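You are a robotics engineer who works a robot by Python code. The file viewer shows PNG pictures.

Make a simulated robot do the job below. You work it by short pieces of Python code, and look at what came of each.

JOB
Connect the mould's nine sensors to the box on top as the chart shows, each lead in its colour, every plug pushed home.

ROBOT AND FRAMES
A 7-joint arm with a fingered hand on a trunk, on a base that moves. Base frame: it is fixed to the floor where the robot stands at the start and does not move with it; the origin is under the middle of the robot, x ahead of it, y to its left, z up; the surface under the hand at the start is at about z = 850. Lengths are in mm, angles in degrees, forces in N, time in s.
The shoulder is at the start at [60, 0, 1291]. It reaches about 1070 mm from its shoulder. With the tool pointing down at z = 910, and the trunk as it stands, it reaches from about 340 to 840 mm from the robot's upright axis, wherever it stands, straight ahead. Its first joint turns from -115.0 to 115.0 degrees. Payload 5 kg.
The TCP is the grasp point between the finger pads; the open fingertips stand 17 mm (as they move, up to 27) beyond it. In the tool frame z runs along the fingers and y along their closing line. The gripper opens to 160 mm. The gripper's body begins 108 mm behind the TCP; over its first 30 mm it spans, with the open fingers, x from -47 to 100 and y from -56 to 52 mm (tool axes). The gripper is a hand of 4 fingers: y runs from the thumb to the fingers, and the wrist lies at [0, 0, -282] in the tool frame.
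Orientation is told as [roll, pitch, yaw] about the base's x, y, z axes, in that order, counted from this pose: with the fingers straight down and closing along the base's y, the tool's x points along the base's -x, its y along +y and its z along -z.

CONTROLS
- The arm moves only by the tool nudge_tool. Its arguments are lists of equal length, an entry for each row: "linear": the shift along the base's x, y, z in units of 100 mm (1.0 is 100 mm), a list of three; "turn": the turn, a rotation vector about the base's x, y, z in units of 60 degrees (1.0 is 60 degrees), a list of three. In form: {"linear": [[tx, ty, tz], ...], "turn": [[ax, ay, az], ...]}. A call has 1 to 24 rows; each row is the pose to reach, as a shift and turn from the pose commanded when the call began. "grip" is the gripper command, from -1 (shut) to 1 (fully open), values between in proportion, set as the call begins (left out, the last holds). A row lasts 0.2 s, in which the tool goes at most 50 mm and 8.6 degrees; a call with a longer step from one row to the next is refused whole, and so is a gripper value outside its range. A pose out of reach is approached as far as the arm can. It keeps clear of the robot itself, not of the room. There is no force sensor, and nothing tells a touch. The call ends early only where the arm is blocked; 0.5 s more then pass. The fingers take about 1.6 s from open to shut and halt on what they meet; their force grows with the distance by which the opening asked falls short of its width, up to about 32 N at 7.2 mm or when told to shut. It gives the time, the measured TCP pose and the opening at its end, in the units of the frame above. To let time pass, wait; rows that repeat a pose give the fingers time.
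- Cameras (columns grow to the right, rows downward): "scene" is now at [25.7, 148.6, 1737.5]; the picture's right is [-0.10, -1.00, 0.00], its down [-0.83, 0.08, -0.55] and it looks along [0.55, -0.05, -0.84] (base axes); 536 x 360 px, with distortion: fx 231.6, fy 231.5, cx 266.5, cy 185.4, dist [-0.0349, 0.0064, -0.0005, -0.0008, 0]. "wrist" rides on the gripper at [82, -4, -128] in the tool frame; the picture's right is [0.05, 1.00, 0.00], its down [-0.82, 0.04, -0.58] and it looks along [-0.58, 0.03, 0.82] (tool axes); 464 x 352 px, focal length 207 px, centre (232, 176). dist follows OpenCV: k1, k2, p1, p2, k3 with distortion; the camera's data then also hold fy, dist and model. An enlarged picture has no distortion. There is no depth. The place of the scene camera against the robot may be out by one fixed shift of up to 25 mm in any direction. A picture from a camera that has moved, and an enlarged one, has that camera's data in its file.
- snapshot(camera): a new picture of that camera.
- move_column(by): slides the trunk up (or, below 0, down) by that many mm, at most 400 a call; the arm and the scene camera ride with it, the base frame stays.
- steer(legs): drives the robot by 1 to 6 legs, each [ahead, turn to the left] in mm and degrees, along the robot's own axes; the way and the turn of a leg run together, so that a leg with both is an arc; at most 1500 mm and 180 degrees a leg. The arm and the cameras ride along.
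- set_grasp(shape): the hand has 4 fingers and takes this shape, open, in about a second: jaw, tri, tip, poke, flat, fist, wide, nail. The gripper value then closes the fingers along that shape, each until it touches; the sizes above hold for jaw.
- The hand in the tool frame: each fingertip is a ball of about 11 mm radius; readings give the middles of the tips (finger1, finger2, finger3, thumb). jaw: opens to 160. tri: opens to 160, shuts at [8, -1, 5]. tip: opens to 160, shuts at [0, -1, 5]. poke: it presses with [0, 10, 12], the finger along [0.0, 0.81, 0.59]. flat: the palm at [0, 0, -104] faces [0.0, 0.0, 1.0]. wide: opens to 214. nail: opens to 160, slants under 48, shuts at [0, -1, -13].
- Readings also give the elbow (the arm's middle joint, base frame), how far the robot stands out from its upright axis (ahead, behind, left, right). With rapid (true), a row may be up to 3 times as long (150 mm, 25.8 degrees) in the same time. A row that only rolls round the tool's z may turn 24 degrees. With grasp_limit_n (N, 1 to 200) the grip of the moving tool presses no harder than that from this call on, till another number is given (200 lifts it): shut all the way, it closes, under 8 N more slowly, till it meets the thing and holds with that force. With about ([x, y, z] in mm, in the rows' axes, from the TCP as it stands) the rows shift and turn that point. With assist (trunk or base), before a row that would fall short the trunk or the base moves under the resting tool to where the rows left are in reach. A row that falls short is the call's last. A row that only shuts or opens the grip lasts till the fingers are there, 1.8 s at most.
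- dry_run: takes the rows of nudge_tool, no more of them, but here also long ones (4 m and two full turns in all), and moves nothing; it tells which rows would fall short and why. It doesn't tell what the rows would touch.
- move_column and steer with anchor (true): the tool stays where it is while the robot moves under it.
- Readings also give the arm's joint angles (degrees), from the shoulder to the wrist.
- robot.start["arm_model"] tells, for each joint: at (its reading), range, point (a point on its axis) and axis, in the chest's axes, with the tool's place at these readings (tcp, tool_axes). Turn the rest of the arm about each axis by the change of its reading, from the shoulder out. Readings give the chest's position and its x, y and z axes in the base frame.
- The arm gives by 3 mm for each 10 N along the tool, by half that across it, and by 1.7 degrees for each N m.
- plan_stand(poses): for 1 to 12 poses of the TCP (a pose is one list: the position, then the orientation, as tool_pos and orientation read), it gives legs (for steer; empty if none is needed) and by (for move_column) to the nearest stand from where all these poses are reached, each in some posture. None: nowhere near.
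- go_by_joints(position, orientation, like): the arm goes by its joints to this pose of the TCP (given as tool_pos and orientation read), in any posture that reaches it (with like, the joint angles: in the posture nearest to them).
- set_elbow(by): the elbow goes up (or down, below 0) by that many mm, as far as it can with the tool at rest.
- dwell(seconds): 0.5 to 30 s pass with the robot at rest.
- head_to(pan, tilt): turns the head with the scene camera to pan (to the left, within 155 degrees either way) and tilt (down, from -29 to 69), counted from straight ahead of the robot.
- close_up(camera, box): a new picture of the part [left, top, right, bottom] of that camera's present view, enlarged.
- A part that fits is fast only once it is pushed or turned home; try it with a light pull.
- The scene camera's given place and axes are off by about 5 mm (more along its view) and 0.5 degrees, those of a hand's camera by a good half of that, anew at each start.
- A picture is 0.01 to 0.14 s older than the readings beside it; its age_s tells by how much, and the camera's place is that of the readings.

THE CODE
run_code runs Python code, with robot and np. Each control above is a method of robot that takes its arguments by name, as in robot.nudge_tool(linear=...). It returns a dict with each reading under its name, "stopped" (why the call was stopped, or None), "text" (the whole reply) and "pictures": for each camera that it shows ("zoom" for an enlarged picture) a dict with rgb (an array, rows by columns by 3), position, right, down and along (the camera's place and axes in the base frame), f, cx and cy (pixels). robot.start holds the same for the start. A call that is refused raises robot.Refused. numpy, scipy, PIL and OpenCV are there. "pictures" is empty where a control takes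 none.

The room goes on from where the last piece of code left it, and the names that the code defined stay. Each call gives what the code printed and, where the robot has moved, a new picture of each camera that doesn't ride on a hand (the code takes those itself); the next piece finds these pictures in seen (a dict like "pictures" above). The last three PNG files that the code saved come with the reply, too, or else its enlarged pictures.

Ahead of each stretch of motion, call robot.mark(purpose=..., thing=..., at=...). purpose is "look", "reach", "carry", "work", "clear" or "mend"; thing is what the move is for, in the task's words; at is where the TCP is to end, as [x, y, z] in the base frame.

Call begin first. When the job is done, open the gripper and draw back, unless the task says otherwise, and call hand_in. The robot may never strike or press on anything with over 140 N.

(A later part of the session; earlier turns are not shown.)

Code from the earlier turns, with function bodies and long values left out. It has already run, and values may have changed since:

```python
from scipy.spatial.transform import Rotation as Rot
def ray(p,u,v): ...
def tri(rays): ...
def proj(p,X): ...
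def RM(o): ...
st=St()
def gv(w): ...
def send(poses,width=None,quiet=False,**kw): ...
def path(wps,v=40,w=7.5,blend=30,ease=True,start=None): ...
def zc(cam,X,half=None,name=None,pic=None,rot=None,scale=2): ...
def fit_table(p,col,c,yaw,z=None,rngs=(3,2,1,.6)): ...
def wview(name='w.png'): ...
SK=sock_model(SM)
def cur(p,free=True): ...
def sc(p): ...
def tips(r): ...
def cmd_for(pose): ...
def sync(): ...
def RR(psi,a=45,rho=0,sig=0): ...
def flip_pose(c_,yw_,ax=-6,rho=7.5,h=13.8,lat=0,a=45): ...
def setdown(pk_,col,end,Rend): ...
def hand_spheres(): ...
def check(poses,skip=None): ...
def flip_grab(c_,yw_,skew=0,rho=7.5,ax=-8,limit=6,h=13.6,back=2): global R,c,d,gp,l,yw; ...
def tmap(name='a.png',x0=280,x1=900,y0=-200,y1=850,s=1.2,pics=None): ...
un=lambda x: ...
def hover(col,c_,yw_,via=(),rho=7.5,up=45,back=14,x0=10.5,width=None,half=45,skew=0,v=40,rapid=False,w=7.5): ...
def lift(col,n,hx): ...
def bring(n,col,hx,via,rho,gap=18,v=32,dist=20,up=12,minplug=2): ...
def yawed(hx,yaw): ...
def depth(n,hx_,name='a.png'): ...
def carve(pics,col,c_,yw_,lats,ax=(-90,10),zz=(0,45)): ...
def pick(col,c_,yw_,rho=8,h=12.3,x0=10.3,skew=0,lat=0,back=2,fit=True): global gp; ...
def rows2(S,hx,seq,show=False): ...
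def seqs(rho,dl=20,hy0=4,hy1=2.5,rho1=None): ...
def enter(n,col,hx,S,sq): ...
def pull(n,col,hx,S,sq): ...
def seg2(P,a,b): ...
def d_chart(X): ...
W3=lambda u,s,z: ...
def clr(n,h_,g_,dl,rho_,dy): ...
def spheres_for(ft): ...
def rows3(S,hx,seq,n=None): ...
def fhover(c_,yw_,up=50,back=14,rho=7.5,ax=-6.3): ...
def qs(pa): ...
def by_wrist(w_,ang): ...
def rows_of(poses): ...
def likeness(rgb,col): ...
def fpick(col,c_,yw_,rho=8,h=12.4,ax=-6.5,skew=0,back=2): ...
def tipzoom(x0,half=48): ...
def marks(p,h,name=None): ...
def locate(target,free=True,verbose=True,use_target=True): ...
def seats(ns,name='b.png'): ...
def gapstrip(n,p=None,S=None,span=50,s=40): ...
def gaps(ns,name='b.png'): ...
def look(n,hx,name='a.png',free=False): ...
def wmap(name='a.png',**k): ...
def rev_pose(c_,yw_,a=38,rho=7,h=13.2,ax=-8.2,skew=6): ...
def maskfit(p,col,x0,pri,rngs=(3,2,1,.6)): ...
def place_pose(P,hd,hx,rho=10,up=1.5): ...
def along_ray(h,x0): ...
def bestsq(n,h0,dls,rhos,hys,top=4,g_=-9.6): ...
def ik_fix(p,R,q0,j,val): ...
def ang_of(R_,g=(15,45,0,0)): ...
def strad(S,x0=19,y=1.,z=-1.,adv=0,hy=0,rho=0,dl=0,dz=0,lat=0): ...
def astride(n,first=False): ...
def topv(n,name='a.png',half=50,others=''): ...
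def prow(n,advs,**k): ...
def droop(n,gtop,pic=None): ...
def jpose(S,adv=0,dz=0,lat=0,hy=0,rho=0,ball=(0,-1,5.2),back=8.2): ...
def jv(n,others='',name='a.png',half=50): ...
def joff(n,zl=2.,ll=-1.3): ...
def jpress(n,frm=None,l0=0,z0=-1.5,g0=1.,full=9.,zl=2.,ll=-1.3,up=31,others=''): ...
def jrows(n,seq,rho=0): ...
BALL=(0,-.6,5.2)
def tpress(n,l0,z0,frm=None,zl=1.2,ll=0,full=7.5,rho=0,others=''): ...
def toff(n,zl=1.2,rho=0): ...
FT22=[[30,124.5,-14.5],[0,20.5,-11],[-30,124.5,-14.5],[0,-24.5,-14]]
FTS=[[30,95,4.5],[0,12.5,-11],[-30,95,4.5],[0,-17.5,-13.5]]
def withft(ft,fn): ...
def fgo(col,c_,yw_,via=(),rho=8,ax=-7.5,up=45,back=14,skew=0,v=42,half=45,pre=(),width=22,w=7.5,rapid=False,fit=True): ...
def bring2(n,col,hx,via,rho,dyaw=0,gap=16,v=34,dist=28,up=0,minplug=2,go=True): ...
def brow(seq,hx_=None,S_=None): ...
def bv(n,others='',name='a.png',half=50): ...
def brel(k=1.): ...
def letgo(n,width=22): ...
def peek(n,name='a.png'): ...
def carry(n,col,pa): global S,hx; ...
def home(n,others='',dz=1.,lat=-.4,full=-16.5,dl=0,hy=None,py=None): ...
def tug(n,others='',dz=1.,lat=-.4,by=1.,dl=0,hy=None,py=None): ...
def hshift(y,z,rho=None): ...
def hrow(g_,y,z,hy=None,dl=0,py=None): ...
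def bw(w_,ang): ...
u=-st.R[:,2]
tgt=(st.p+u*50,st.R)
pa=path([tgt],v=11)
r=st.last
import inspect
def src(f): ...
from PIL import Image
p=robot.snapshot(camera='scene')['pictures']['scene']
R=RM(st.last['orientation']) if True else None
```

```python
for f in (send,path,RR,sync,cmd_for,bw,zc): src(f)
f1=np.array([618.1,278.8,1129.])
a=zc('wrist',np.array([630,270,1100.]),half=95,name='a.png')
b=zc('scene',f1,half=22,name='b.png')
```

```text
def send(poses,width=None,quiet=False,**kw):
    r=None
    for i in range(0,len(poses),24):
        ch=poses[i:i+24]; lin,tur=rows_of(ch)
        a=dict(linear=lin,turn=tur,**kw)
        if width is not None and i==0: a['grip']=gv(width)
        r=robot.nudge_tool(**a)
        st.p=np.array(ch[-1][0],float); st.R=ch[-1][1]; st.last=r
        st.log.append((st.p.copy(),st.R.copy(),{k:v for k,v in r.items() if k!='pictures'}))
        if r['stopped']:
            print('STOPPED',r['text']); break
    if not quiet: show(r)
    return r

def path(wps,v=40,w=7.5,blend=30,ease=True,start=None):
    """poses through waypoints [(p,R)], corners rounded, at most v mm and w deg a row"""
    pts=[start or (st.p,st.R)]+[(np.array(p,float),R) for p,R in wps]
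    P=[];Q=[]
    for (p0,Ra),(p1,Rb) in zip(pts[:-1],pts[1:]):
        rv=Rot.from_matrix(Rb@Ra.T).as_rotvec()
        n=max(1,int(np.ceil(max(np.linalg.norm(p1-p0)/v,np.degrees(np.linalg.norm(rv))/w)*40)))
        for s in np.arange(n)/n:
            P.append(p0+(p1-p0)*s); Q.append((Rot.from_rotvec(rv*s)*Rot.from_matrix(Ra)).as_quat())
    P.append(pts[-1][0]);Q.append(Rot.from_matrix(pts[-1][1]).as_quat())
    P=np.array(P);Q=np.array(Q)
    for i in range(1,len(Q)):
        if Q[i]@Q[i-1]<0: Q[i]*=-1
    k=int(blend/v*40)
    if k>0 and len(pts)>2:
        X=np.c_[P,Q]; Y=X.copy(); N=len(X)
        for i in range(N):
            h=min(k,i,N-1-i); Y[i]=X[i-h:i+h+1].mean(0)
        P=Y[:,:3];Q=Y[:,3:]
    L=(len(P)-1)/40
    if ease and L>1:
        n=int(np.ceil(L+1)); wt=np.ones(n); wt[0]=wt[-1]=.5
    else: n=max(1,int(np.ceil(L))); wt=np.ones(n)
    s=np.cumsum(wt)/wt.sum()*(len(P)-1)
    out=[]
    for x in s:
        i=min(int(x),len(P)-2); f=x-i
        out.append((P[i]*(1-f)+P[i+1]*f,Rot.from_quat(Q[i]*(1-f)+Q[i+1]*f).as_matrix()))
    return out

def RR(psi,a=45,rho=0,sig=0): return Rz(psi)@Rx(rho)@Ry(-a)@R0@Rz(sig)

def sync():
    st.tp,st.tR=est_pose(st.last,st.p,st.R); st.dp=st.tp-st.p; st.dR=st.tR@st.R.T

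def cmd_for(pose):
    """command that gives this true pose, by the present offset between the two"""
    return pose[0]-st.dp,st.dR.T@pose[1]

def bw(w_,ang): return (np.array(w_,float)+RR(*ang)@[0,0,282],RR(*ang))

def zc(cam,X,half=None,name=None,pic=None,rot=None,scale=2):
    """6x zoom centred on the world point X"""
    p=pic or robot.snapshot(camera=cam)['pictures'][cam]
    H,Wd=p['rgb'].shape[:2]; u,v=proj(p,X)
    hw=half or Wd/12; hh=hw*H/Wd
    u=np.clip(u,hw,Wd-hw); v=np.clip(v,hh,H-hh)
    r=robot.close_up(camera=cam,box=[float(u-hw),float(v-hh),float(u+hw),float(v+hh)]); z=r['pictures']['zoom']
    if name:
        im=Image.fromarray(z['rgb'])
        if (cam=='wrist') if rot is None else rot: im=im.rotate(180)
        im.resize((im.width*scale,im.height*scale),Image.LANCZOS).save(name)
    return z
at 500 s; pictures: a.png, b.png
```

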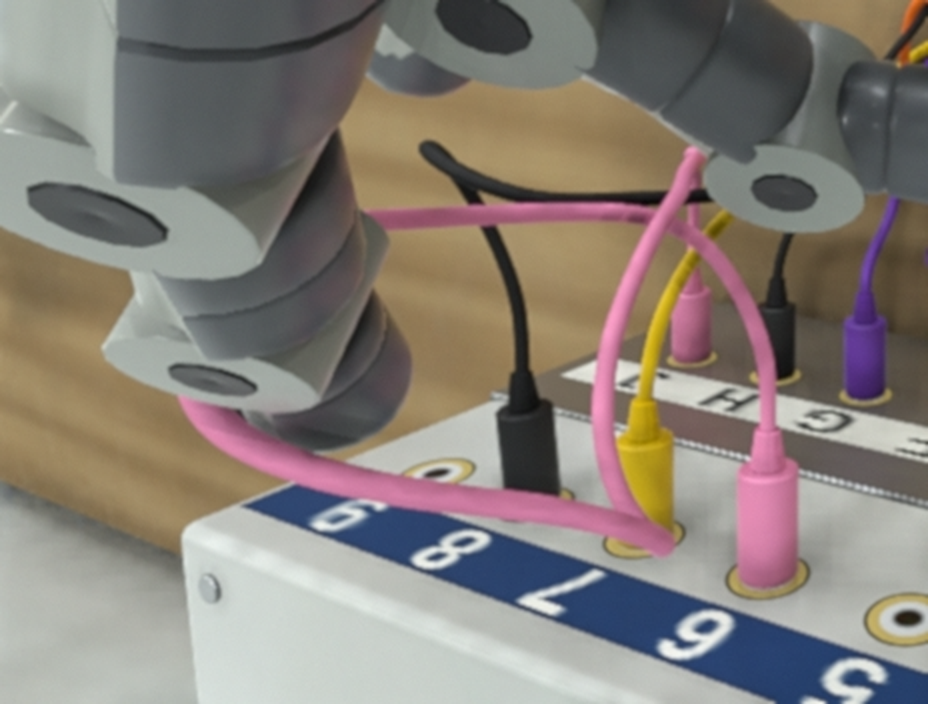

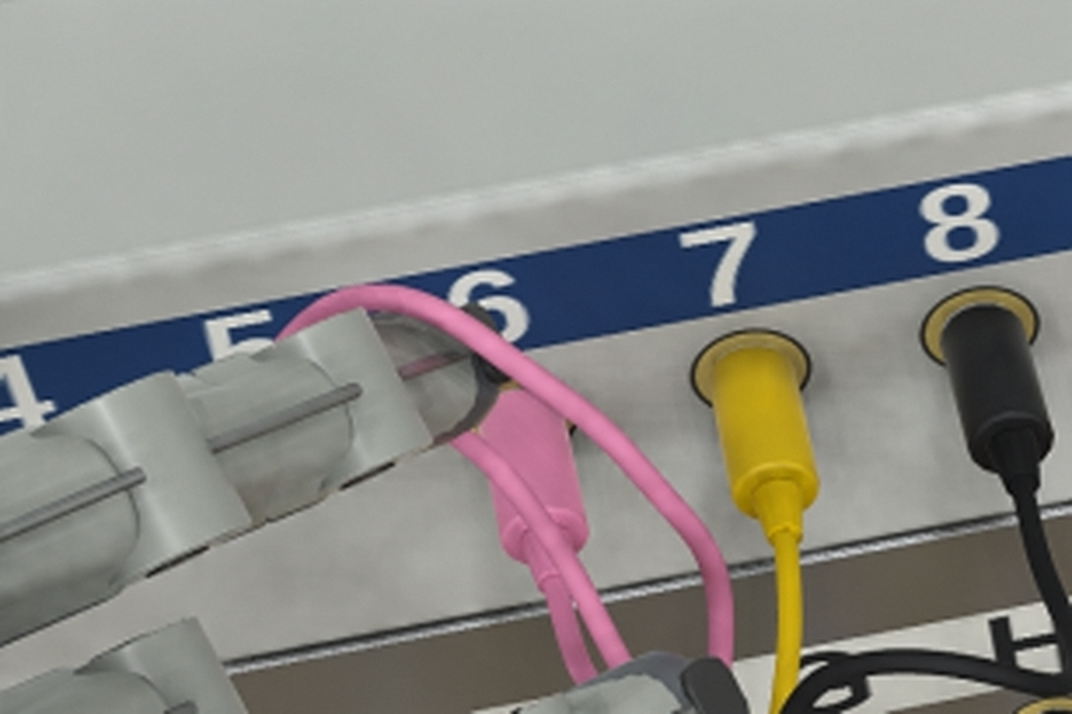

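```python
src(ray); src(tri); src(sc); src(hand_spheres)
from scipy.interpolate import splprep, splev
def wpx(u,v,z): # from the rotated, doubled picture
    H,W=z['rgb'].shape[:2]; return (W-u/2,H-v/2)
Wp=[(768,430),(765,350),(740,280),(690,232),(620,212),(500,212),(375,220),None,(182,400),(215,440),(290,470),(400,490),(520,508),(620,528),(668,548),(625,500),(602,420),(612,330),(650,235),(697,152)]
Sp=[(550,590),(565,640),(585,680),None,(620,660),(570,580),(520,500),(460,440),None,(285,335),(330,302),(380,295),(430,312),(490,350),(570,410),(640,470),(700,540),(720,600),(720,660)]
def dens(P,n=8):
    out=[]
    for p0,p1 in zip(P[:-1],P[1:]):
        if p0 is None or p1 is None: continue
        for s in np.arange(n)/n: out.append(np.array(p0)*(1-s)+np.array(p1)*s)
    return np.array(out)
Sd=dens(Sp)
for w_ in Wp:
    if w_ is None: continue
    u,v=wpx(*w_,a); ra=ray(a,u,v); res=[]
    for s_ in Sd:
        rb=ray(b,s_[0]/2,s_[1]/2)
        A=np.c_[ra[1] if isinstance(ra,tuple) else ra,-(rb[1] if isinstance(rb,tuple) else rb)]; t=np.linalg.lstsq(A,np.array(b['position'])-np.array(a['position']),rcond=None)[0]
        Xa=np.array(a['position'])+A[:,0]*t[0]; Xb=np.array(b['position'])-A[:,1]*t[1]; res.append((np.linalg.norm(Xa-Xb),Xa,s_))
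    dd=np.array([r_[0] for r_ in res]); idx=[i for i in range(len(dd)) if dd[i]<3.5 and dd[i]<=dd[max(0,i-1)] and dd[i]<=dd[min(len(dd)-1,i+1)]]
    print(w_,[(res[i][1].round(0).tolist(),res[i][2].round(0).tolist(),round(dd[i],1)) for i in idx])
print(SK['6'],SK['7'],SK['J'])
```

```text
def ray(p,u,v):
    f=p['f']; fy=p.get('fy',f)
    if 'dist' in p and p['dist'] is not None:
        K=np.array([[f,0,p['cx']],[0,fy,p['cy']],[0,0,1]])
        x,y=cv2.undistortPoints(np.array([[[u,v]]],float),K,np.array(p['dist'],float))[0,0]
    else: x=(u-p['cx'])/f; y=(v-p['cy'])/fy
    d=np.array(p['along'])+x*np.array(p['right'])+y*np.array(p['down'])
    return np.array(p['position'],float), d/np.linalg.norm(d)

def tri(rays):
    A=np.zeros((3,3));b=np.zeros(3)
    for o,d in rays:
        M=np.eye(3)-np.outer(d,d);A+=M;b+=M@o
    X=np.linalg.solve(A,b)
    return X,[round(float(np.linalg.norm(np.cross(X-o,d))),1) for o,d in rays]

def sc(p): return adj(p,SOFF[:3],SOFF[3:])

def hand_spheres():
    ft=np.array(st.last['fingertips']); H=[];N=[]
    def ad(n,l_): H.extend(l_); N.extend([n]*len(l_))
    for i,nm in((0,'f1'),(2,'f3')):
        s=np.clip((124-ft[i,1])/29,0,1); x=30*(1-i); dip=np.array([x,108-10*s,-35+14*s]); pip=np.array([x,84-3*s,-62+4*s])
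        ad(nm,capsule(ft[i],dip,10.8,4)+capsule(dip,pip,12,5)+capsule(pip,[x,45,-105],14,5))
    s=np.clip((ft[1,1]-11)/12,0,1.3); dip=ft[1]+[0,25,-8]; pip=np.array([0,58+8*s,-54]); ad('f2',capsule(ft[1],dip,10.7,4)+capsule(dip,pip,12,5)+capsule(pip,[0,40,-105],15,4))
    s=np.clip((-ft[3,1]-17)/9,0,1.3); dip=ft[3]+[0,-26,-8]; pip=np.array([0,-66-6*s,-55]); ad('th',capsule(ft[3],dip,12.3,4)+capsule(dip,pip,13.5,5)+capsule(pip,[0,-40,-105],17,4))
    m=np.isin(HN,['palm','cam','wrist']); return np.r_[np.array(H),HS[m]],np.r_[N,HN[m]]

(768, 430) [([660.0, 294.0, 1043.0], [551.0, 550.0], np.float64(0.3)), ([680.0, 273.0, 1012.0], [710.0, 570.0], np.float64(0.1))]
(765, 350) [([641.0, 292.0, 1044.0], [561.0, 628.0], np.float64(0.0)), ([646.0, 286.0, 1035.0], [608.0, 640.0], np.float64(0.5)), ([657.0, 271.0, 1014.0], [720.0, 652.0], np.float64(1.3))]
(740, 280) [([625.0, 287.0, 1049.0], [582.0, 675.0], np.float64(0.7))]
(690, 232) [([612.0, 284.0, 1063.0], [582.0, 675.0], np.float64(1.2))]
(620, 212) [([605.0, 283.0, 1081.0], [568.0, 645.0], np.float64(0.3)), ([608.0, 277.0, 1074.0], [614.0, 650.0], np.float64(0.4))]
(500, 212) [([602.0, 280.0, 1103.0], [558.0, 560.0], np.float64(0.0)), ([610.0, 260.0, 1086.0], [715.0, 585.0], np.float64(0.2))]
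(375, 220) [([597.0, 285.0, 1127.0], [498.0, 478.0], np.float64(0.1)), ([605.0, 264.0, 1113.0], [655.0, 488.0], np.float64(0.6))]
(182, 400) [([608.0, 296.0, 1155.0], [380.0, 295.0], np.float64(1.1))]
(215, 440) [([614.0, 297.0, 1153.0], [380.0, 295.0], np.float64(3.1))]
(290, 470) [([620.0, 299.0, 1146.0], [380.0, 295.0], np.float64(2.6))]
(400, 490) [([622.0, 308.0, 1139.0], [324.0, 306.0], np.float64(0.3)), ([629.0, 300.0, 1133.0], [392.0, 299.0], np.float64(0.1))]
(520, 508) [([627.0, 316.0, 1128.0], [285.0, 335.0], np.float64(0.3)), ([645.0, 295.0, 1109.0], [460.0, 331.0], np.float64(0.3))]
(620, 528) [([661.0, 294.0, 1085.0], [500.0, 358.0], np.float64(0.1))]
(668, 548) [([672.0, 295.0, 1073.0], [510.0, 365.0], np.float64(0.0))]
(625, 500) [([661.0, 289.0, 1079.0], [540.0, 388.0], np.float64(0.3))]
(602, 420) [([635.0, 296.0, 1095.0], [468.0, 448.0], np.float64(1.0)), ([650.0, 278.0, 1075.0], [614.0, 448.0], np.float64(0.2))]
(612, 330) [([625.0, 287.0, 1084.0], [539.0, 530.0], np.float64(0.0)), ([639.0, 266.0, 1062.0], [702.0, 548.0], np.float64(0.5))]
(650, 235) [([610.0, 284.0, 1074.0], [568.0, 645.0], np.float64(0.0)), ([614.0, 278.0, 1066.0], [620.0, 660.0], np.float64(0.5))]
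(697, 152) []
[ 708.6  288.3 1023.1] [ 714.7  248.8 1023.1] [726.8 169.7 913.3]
at 500 s; pictures: none, as the robot has not moved
```

```python
bb=sc(b)
for w_ in Wp:
    if w_ is None: continue
    u,v=wpx(*w_,a); ra=ray(a,u,v); res=[]
    for s_ in Sd:
        rb=ray(bb,s_[0]/2,s_[1]/2); X,e=tri([ra,rb]); res.append((e[0]*2,X,s_))
    dd=np.array([r_[0] for r_ in res]); idx=[i for i in range(len(dd)) if dd[i]<4.5 and dd[i]<=dd[max(0,i-1)] and dd[i]<=dd[min(len(dd)-1,i+1)]]
    print(w_,[(res[i][1].round(0).tolist(),res[i][2].round(0).tolist(),round(float(dd[i]),1)) for i in idx])
print(np.array(proj(bb,f1))*2, (np.array(a['rgb'].shape[1::-1])-np.array(proj(a,f1)))*2)
```

```text
(768, 430) [([671.0, 282.0, 1024.0], [550.0, 590.0], 2.8), ([674.0, 279.0, 1021.0], [570.0, 580.0], 0.8), ([673.0, 280.0, 1022.0], [564.0, 570.0], 0.8), ([693.0, 260.0, 992.0], [718.0, 592.0], 0.0)]
(765, 350) [([652.0, 277.0, 1024.0], [575.0, 660.0], 0.4), ([652.0, 277.0, 1023.0], [578.0, 665.0], 0.4), ([657.0, 272.0, 1016.0], [620.0, 660.0], 1.8)]
(740, 280) []
(690, 232) []
(620, 212) [([613.0, 268.0, 1065.0], [582.0, 675.0], 1.6)]
(500, 212) [([607.0, 267.0, 1092.0], [552.0, 596.0], 0.2), ([609.0, 263.0, 1089.0], [582.0, 600.0], 0.2), ([617.0, 245.0, 1073.0], [720.0, 615.0], 0.2)]
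(375, 220) [([604.0, 267.0, 1114.0], [526.0, 510.0], 0.0), ([613.0, 246.0, 1100.0], [685.0, 522.0], 0.2)]
(182, 400) [([613.0, 288.0, 1151.0], [330.0, 302.0], 0.0), ([614.0, 287.0, 1151.0], [336.0, 301.0], 0.0), ([614.0, 285.0, 1150.0], [349.0, 299.0], 0.2), ([615.0, 285.0, 1150.0], [355.0, 298.0], 0.2), ([615.0, 284.0, 1149.0], [361.0, 298.0], 0.2), ([616.0, 283.0, 1149.0], [368.0, 297.0], 0.2), ([616.0, 282.0, 1148.0], [374.0, 296.0], 0.2), ([617.0, 281.0, 1147.0], [386.0, 297.0], 0.0)]
(215, 440) [([618.0, 289.0, 1148.0], [330.0, 302.0], 2.2), ([619.0, 288.0, 1147.0], [336.0, 301.0], 2.2), ([619.0, 287.0, 1147.0], [342.0, 300.0], 2.2), ([620.0, 287.0, 1146.0], [349.0, 299.0], 2.2), ([621.0, 285.0, 1146.0], [361.0, 298.0], 2.0), ([621.0, 284.0, 1145.0], [368.0, 297.0], 2.0), ([622.0, 284.0, 1145.0], [374.0, 296.0], 2.0), ([622.0, 283.0, 1144.0], [380.0, 295.0], 2.0)]
(290, 470) [([625.0, 291.0, 1140.0], [330.0, 302.0], 1.8), ([626.0, 289.0, 1139.0], [342.0, 300.0], 1.6), ([626.0, 289.0, 1139.0], [349.0, 299.0], 1.6), ([627.0, 288.0, 1139.0], [355.0, 298.0], 1.6), ([628.0, 287.0, 1138.0], [361.0, 298.0], 1.6), ([628.0, 286.0, 1138.0], [368.0, 297.0], 1.6), ([629.0, 285.0, 1137.0], [374.0, 296.0], 1.6), ([629.0, 285.0, 1137.0], [380.0, 295.0], 1.6)]
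(400, 490) [([632.0, 296.0, 1130.0], [313.0, 314.0], 0.0), ([635.0, 292.0, 1128.0], [342.0, 300.0], 1.8), ([636.0, 291.0, 1127.0], [349.0, 299.0], 1.8), ([636.0, 291.0, 1126.0], [355.0, 298.0], 1.8), ([637.0, 290.0, 1126.0], [361.0, 298.0], 1.8), ([638.0, 288.0, 1125.0], [374.0, 296.0], 2.0), ([641.0, 284.0, 1121.0], [411.0, 306.0], 0.0)]
(520, 508) [([639.0, 303.0, 1117.0], [285.0, 335.0], 2.2), ([658.0, 281.0, 1096.0], [468.0, 336.0], 0.4), ([658.0, 280.0, 1095.0], [475.0, 340.0], 0.4)]
(620, 528) [([676.0, 280.0, 1070.0], [510.0, 365.0], 0.4)]
(668, 548) [([687.0, 281.0, 1056.0], [520.0, 372.0], 0.4)]
(625, 500) [([675.0, 275.0, 1063.0], [550.0, 395.0], 0.6), ([676.0, 273.0, 1062.0], [560.0, 402.0], 0.6)]
(602, 420) [([647.0, 282.0, 1079.0], [482.0, 462.0], 0.0), ([663.0, 261.0, 1057.0], [640.0, 470.0], 0.2)]
(612, 330) [([635.0, 272.0, 1068.0], [558.0, 560.0], 0.2), ([649.0, 251.0, 1046.0], [712.0, 578.0], 0.0)]
(650, 235) [([619.0, 269.0, 1058.0], [582.0, 675.0], 1.8)]
(697, 152) []
[427.4 378.7] [326.3 356.2]
at 500 s; pictures: none, as the robot has not moved
```

```python
sync(); F1=np.array(st.last['fingertips'][0]); f1=st.tp+st.tR@F1; print(f1)
z_=st.tR[:,2]; ax=np.cross(z_,[0,0,-1.]); ax/=np.linalg.norm(ax)
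def fpose(f,ang):
    R_=Rot.from_rotvec(ax*np.radians(ang)).as_matrix()@st.tR; return cmd_for((np.array(f,float)-R_@F1,R_))
pa=path([fpose([595,275,1128],18),fpose([565,270,1118],38)],v=14,w=5,blend=15)
b=check(pa); print(qs(pa).round(0)[[0,len(pa)//2,-1]]); print(pa[-1][0],pa[-1][1][:,2])
for p_,R_ in pa[::3]+pa[-1:]: print([(p_+st.dp+R_@np.array(t)).round(0).tolist() for t in st.last['fingertips']])
```

```text
[ 618.5  278.8 1128.6]
clearance {'table': (214.5, 'th', 0), 'mould': (93.7, 'f1', 0), 'chart': (426.0, 'f3', 0), 'plugs': (90.7, 'th', 0)} rows 9 | every row is in reach
[[-102.   66.  -70.  110.   39.   25.   89.]
 [ -96.   52.  -67.  108.   31.   42.   77.]
 [ -87.   45.  -62.  103.   24.   60.   68.]]
[ 509.7  351.1 1108.4] [ 0.2 -0.  -1. ]
[[616.0, 278.0, 1129.0], [568.0, 355.0, 1091.0], [573.0, 250.0, 1096.0], [569.0, 370.0, 1083.0]]
[[597.0, 275.0, 1128.0], [542.0, 354.0, 1107.0], [548.0, 248.0, 1105.0], [541.0, 369.0, 1100.0]]
[[576.0, 271.0, 1122.0], [519.0, 351.0, 1119.0], [523.0, 246.0, 1110.0], [516.0, 366.0, 1113.0]]
[[565.0, 270.0, 1118.0], [508.0, 349.0, 1124.0], [510.0, 244.0, 1112.0], [504.0, 365.0, 1119.0]]
at 500 s; pictures: scene
```

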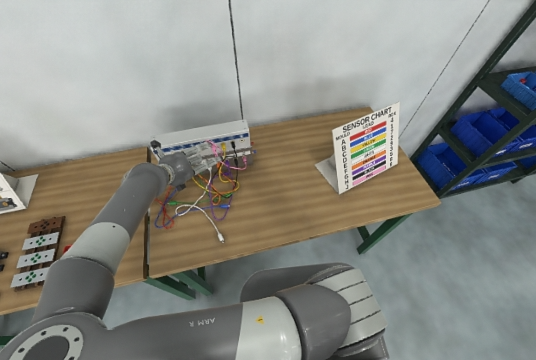

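```python
robot.mark(purpose='mend',thing='pink lead hooked on a spare finger',at=list(map(float,pa[-1][0])))
r=send(pa,quiet=True); sync(); wview(); zc('scene',[620,260,1060],half=45,name='b.png')
```

```text
at 503 s; pictures: scene, w.png, b.png
```

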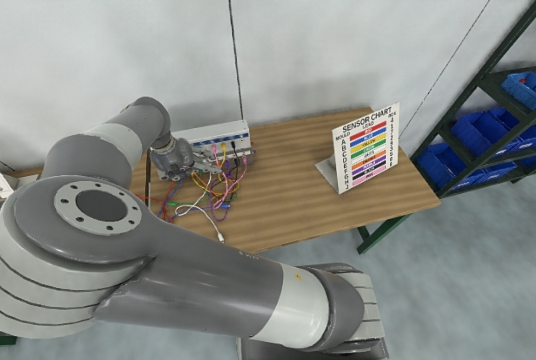

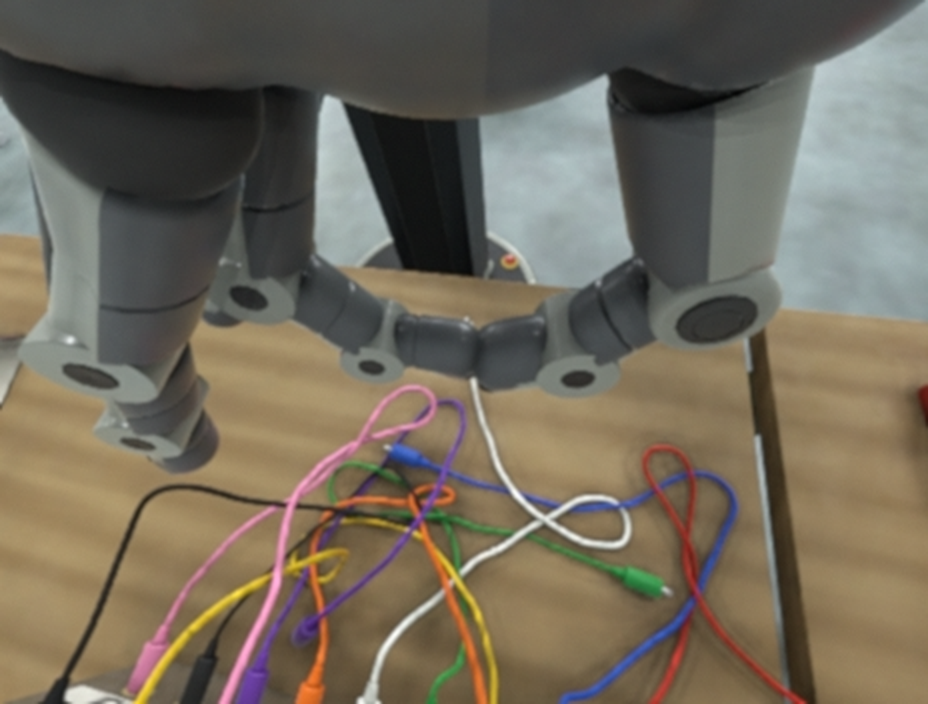

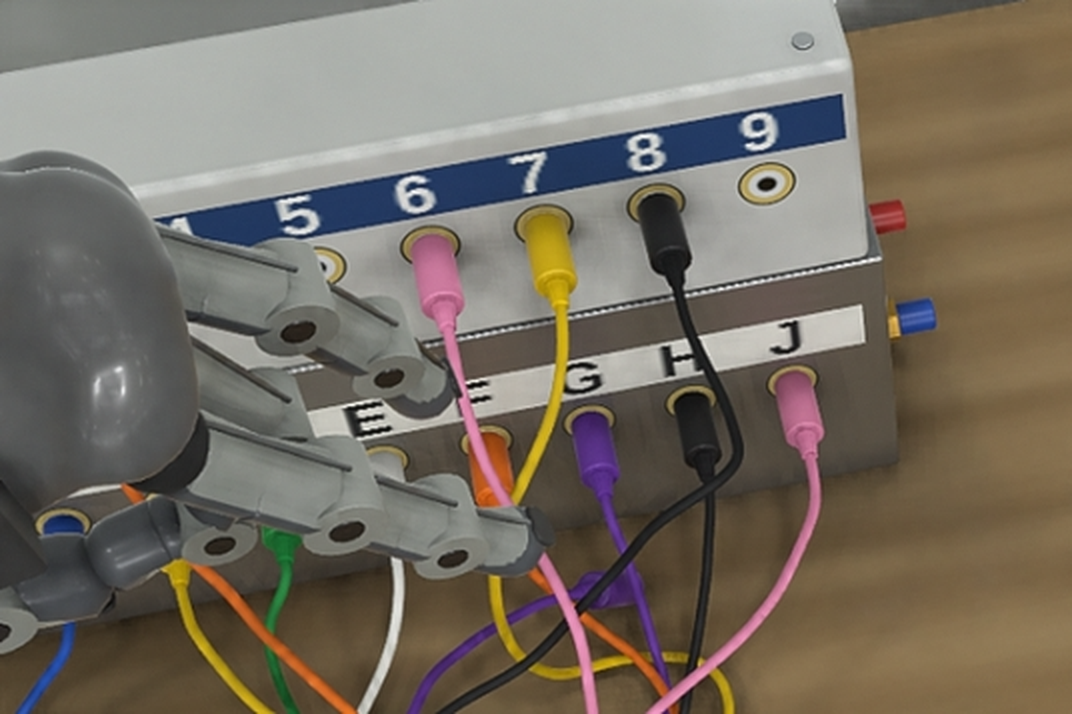

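```python
a=zc('wrist',np.array([580,290,870.]),half=75,name='a.png')
b=zc('scene',[570,270,870],half=48,name='b.png')
tmap('c.png',280,860,-220,760,1.1)
```

```text
at 503 s; pictures: a.png, b.png, c.png
```

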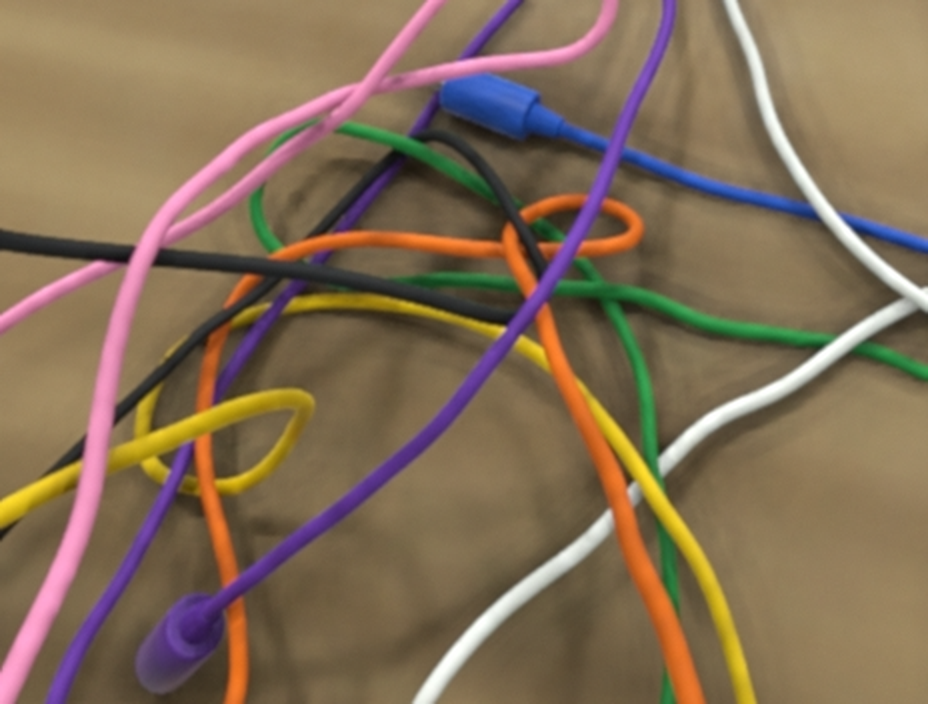

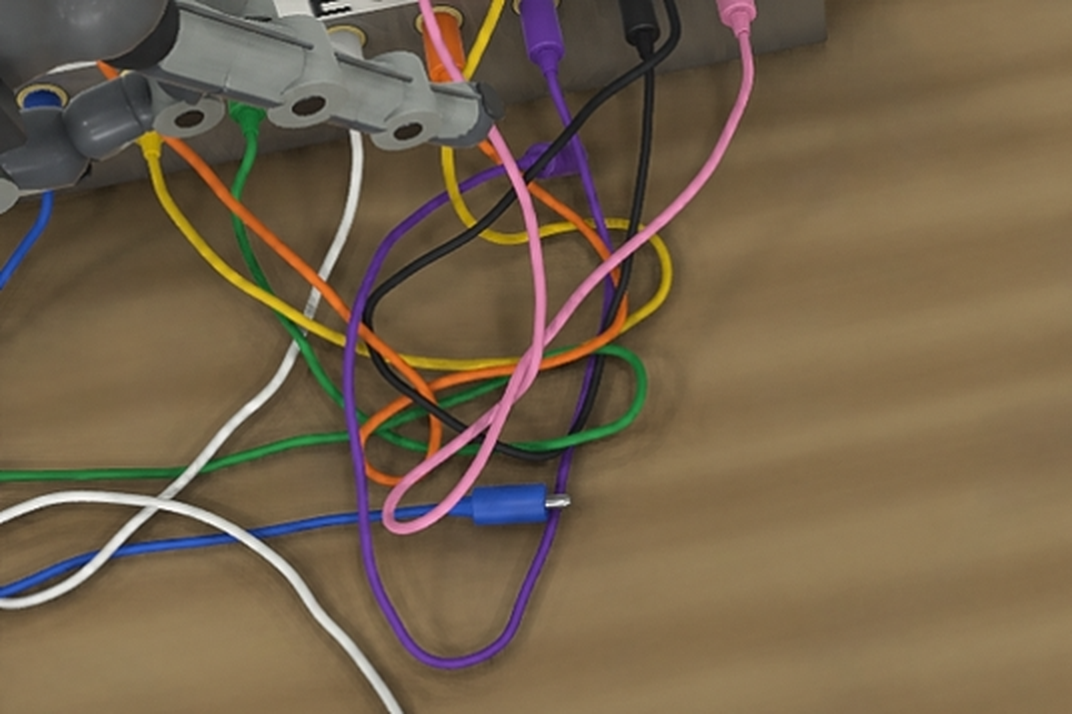

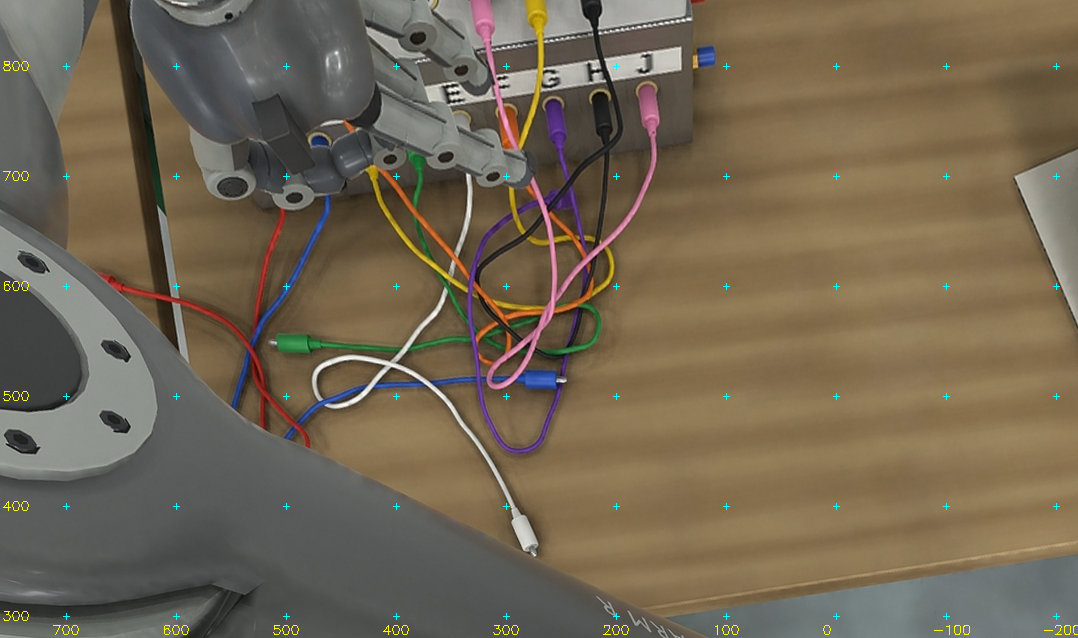

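```python
a=zc('wrist',np.array([545,300,870.]),half=85,name='a.png'); bb=sc(b)
def match(Wp,Sp,a,bb,tol=3):
    Sd=dens(Sp); out=[]
    for w_ in Wp:
        u,v=wpx(*w_,a); ra=ray(a,u,v); res=[]
        for s_ in Sd:
            X,e=tri([ra,ray(bb,s_[0]/2,s_[1]/2)]); res.append((np.linalg.norm(np.cross(X-ra[0],ra[1]))*2,X,s_))
        dd=np.array([r_[0] for r_ in res]); idx=[i for i in range(len(dd)) if dd[i]<tol and dd[i]<=dd[max(0,i-1)] and dd[i]<=dd[min(len(dd)-1,i+1)] and 845<res[i][1][2]<1100]
        print(w_,[(res[i][1].round(0).tolist(),round(float(dd[i]),1)) for i in idx])
print(a['position'])
```

```text
[ 563.4  384.2 1248.3]
at 503 s; pictures: a.png
```

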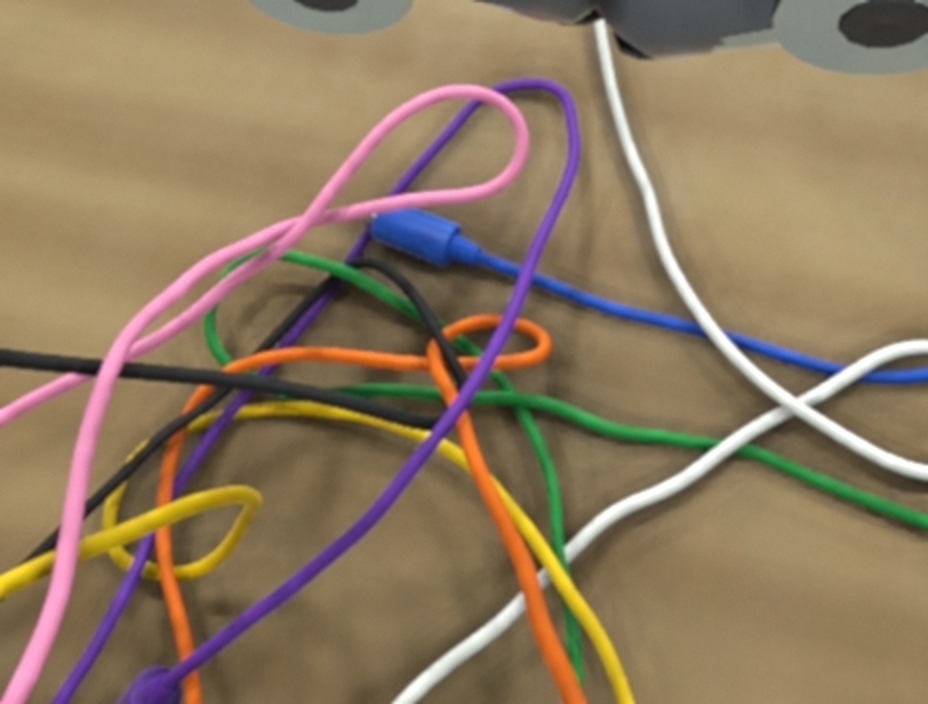

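```python
print('purple'); match([(185,668),(260,608),(355,535),(435,435),(485,365),(515,310),(540,240),(570,170),(570,110),(535,83)],
 [(530,160),(470,185),(420,212),(385,245),(365,290),(352,340),(349,390),(357,450),(363,510),(370,570),(390,620),(420,655),(450,664),(490,652)],a,bb)
print('pink'); match([(300,225),(350,165),(410,110),(470,90),(515,115),(515,165),(470,193),(400,200),(340,213)],
 [(520,385),(490,420),(450,450),(410,480),(390,510),(398,528),(425,522),(460,492),(488,448),(510,400),(535,355)],a,bb)
print('orange'); match([(440,340),(490,320),(545,345),(500,362),(400,357),(450,385),(480,470)],
 [(330,290),(370,340),(410,372),(433,400),(435,445),(410,478),(380,480),(364,450),(380,415),(430,388),(500,372),(560,358)],a,bb)
print('black'); match([(200,377),(330,398),(425,420),(455,375),(420,300),(365,262)],
 [(540,160),(490,220),(420,262),(378,295),(368,330),(385,370),(430,405),(490,440),(545,455),(580,420)],a,bb)
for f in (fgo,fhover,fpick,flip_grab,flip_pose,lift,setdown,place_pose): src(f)
```

```text
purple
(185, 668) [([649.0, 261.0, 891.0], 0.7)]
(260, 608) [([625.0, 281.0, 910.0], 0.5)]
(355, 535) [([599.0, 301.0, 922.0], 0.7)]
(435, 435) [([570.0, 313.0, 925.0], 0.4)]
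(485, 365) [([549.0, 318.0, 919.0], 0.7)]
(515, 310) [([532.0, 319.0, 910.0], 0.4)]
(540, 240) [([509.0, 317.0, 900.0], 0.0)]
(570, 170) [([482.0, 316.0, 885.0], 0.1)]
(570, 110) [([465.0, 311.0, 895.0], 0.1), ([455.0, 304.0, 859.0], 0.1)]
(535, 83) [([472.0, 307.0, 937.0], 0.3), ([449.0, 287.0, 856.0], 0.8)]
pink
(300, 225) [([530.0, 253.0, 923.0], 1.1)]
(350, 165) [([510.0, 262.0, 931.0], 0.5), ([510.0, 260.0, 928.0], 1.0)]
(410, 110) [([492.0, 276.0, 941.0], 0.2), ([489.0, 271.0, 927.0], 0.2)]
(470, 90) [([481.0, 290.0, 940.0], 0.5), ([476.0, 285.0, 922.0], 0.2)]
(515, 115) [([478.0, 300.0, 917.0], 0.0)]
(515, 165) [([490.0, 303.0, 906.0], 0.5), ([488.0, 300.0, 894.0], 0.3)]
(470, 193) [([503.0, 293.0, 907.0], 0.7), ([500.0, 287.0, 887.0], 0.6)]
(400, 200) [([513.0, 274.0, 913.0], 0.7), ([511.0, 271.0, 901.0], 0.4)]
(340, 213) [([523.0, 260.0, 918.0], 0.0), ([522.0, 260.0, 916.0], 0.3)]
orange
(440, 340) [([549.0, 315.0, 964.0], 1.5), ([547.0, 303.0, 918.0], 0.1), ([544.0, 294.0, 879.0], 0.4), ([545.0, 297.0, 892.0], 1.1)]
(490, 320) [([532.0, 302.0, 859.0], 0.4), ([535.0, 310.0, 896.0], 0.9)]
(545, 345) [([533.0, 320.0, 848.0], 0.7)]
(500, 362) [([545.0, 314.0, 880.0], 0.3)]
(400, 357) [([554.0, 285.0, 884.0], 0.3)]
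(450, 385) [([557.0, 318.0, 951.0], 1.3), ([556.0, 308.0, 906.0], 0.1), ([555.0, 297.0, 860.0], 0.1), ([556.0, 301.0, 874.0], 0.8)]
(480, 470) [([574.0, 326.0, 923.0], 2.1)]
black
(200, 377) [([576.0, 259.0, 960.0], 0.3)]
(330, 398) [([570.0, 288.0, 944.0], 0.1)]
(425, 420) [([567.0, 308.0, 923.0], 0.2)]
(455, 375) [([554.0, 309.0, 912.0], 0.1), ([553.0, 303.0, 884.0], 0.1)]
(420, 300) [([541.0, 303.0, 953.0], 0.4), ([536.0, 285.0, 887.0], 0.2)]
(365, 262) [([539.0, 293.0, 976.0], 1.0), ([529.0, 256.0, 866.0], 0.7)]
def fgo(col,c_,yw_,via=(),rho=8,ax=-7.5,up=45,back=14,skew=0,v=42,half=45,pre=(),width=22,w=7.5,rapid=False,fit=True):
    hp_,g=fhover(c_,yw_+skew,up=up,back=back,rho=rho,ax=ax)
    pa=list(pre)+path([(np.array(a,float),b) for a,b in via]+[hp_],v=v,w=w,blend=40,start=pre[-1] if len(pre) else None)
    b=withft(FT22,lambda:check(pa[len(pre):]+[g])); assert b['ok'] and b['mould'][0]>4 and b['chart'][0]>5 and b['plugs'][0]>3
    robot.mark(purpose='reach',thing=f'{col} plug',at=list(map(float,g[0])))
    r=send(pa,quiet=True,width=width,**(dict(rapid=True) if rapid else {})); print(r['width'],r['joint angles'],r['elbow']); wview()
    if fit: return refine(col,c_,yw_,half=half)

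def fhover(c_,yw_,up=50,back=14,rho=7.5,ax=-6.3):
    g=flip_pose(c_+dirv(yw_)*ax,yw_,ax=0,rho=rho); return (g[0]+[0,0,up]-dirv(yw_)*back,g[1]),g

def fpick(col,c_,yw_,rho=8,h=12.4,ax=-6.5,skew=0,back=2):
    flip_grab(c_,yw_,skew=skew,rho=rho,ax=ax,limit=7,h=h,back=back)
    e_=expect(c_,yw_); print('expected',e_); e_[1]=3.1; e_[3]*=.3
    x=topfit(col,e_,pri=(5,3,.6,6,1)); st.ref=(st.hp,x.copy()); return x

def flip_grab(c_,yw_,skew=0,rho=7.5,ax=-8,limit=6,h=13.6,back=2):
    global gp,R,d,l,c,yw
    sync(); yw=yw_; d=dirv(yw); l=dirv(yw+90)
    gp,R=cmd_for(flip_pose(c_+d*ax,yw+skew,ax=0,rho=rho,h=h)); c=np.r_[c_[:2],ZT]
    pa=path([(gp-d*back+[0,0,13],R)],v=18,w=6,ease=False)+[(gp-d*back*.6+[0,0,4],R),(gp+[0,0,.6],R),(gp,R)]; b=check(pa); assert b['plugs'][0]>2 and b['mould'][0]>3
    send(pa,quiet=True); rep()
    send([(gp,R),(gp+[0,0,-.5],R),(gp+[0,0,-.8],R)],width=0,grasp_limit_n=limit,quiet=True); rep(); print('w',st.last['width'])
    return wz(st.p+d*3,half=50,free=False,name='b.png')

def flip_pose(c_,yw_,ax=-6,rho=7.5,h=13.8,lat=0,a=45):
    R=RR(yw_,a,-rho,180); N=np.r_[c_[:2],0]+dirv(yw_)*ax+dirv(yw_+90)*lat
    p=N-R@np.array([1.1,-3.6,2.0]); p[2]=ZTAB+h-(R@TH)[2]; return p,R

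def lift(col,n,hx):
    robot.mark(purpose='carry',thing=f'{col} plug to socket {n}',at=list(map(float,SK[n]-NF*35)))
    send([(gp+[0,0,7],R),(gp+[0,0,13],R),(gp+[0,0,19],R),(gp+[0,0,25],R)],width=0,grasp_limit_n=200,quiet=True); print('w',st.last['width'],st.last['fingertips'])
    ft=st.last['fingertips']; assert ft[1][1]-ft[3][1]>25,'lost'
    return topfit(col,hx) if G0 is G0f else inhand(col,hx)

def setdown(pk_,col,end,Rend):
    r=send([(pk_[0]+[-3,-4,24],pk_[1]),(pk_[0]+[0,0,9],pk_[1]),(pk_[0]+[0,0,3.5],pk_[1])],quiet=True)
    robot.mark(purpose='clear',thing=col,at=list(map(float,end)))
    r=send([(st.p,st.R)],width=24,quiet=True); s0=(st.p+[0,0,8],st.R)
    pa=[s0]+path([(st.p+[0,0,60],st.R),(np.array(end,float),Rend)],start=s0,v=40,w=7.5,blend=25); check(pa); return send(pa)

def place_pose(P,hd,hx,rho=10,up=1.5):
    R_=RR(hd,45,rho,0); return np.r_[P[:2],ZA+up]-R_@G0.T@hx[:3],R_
at 503 s; pictures: none, as the robot has not moved
```

```python
print(BALL, FT22, FTS); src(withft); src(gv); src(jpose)
Q0=np.array([526,318.5,907.5]); 
def tp_pose(Q,psi,a_,rho): 
    R_=RR(psi,a_,-rho,180); return np.array(Q,float)-R_@np.array(BALL),R_
g=tp_pose(Q0,-10,26,24); print(g[1].round(2))
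for t in ([30,124,0],[-30,124,0],[30,95,4],[0,20,5],[0,-21,5],[0,35,-25],[0,60,-55]): print(t,(g[0]+g[1]@t).round(0))
hv=(g[0]-g[1][:,2]*45,g[1])
pa=path([(np.array([500,330,1040.]),tp_pose(Q0,-8,22,20)[1]),hv],v=35,blend=30); b_=check(pa+[g]); print(qs(pa+[g]).round(0)[-1])
plan=[tp_pose([470,336,975],-10,24,24),tp_pose([405,342,1030],-10,20,20),tp_pose([378,295,1055],-15,15,15),tp_pose([425,180,1055],-25,15,15),tp_pose([490,110,1045],-35,15,15),tp_pose([465,135,975],-35,20,15),tp_pose([405,185,880],-35,30,15)]
pb=path(plan,v=25,start=g); print(len(pb)); print(qs(pa+[g]+pb).round(0)[len(pa)::3])
```

```text
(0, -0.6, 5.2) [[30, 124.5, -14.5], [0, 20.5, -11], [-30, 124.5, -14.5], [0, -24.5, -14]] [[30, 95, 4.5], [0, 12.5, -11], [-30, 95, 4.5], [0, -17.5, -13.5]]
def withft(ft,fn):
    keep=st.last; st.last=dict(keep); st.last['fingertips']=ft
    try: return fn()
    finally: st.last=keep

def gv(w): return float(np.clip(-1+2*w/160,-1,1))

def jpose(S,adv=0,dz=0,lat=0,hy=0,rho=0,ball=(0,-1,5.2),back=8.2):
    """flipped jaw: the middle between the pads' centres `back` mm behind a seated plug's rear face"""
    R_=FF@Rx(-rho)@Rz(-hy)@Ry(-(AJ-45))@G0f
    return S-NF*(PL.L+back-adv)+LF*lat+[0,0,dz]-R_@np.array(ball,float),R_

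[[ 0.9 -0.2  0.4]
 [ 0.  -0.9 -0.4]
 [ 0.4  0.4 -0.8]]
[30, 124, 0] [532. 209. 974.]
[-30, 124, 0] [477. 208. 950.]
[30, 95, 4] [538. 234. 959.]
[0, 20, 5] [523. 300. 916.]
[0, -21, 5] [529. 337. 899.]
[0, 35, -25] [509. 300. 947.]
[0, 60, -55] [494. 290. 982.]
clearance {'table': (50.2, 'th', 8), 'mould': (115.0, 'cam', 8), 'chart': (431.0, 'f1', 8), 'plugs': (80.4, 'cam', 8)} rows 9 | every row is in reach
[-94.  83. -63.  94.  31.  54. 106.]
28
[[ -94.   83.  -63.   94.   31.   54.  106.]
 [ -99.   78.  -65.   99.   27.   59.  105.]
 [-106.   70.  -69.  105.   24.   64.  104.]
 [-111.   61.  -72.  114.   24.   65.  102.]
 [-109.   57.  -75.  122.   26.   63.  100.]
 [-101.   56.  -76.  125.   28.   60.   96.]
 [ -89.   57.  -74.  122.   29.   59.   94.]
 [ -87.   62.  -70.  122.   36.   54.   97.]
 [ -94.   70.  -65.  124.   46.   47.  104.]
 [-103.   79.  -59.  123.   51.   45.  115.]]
at 503 s; pictures: scene
```

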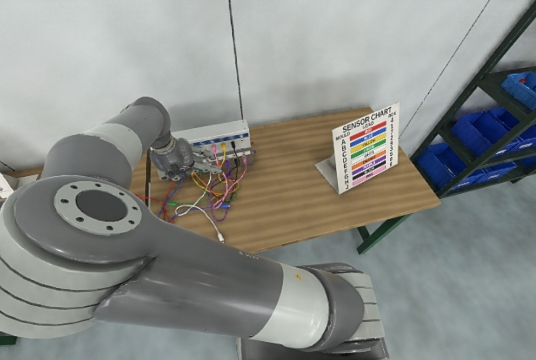

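```python
robot.mark(purpose='mend',thing='purple lead, to fetch its dropped plug',at=list(map(float,g[0])))
r=robot.set_grasp(shape='tip'); st.last=r
pa=path([(np.array([500,330,1040.]),tp_pose(Q0,-8,22,20)[1]),cmd_for(hv)],v=30,blend=30)
r=send(pa,quiet=True,width=20,grasp_limit_n=200); print(r['width'],r['fingertips']); sync(); wview()
a=zc('wrist',Q0,half=70,name='a.png'); b=zc('scene',[540,290,890],half=40,name='b.png')
print((np.array(a['rgb'].shape[1::-1])-np.array(proj(a,Q0)))*2)
```

```text
41.3 [[29.9, 123.6, -14.8], [-0.1, 24.3, 6.9], [-30.1, 122.1, -13.2], [0.0, -41.6, 4.7]]
[464.3 352. ]
at 507 s; pictures: scene, w.png, a.png, b.png
```

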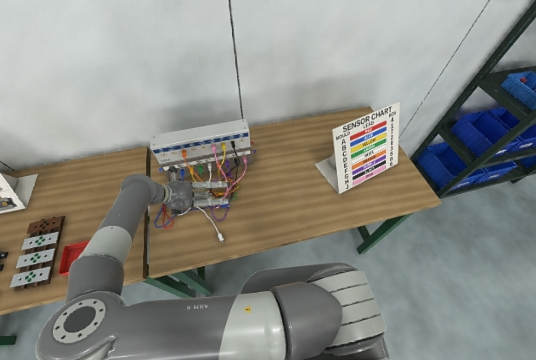

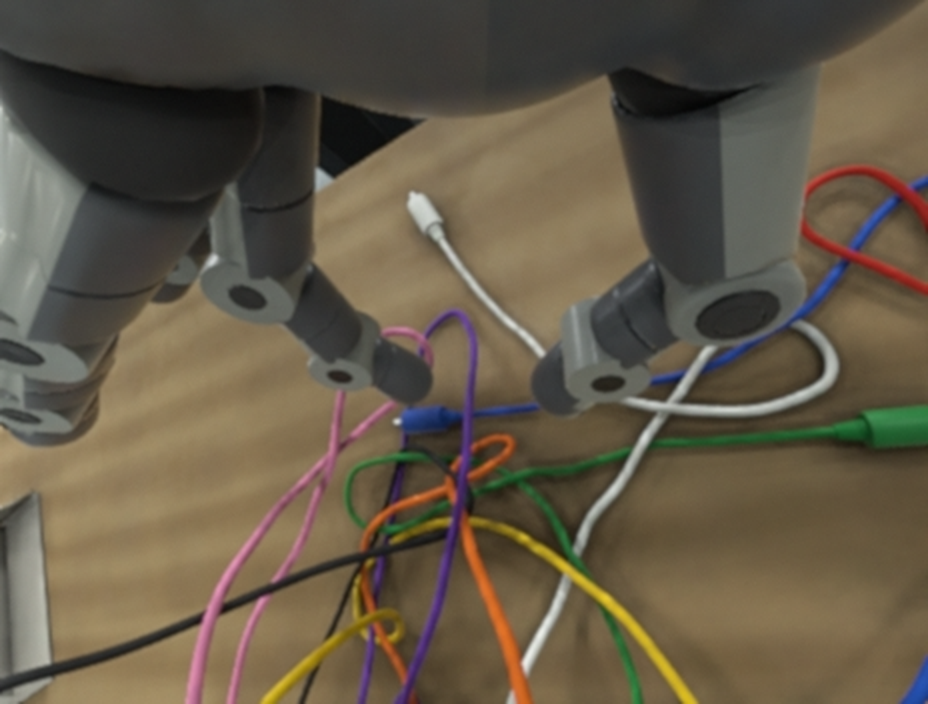

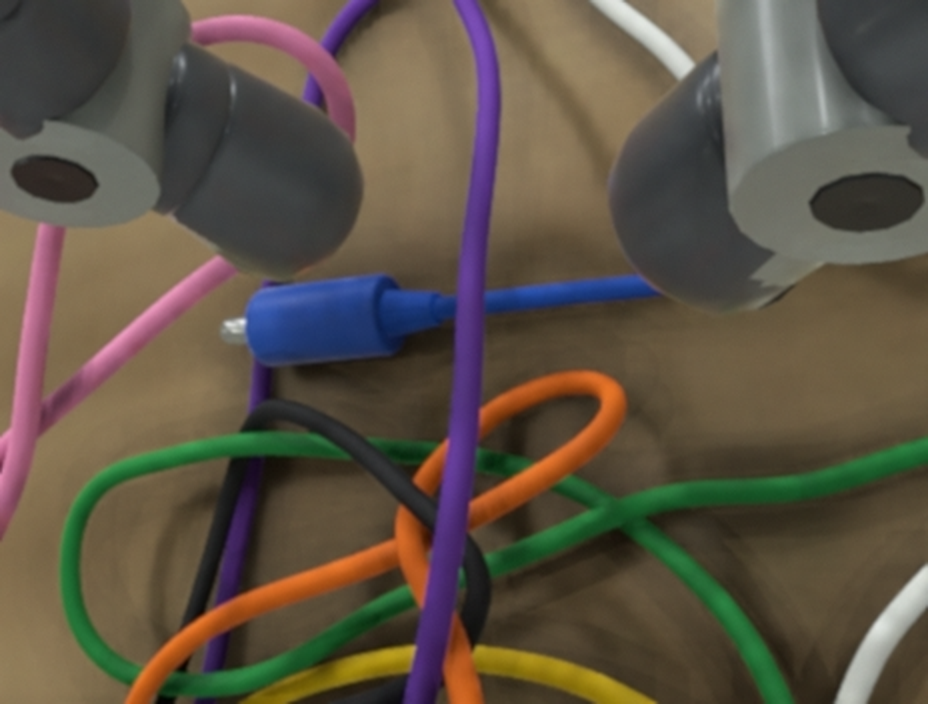

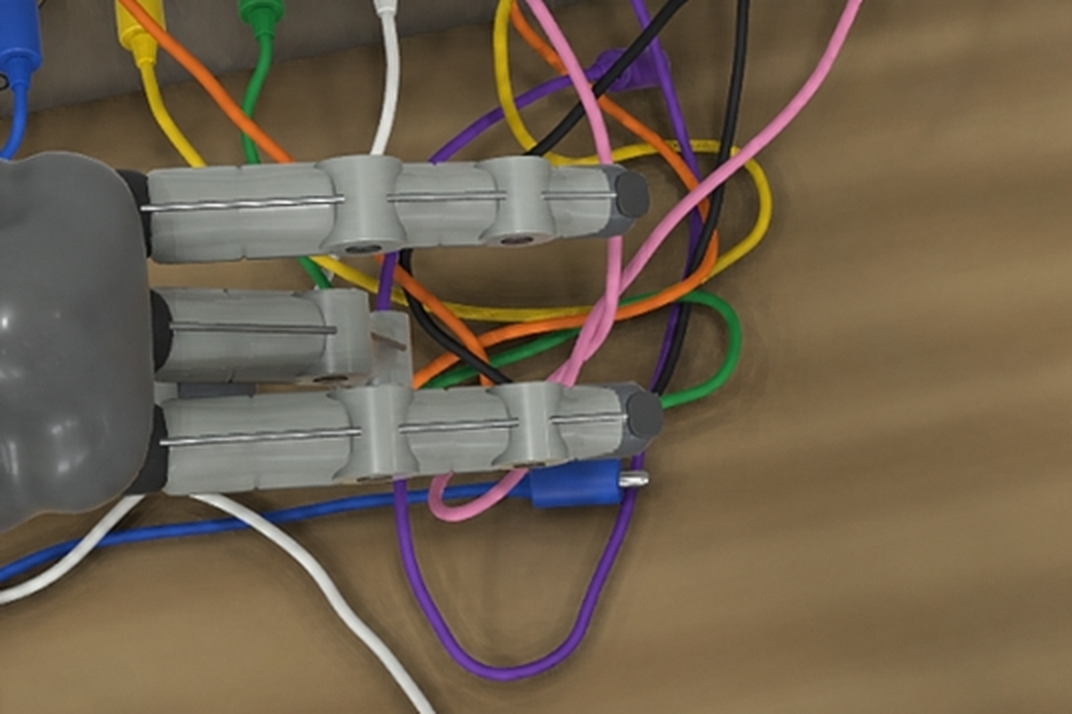

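```python
gq=cmd_for(g); robot.mark(purpose='mend',thing='purple lead, to fetch its dropped plug',at=list(map(float,gq[0])))
z_=gq[1][:,2]
r=send([(gq[0]-z_*k,gq[1]) for k in (36,24,12,4,0)],quiet=True,width=16); print(r['width'],r['fingertips'])
r=send([gq],width=0,grasp_limit_n=14,quiet=True); print(r['width'],r['fingertips']); sync(); wview()
a=zc('wrist',Q0,half=50,name='a.png')
```

```text
16.8 [[30.4, 125.1, -15.1], [-0.4, 18.3, 5.7], [-30.2, 123.7, -15.5], [0.0, -20.5, 4.3]]
0.0 [[30.4, 125.1, -15.1], [0.8, 10.6, 8.1], [-30.2, 123.7, -15.5], [0.7, -12.6, 5.8]]
at 509 s; pictures: scene, w.png, a.png
```

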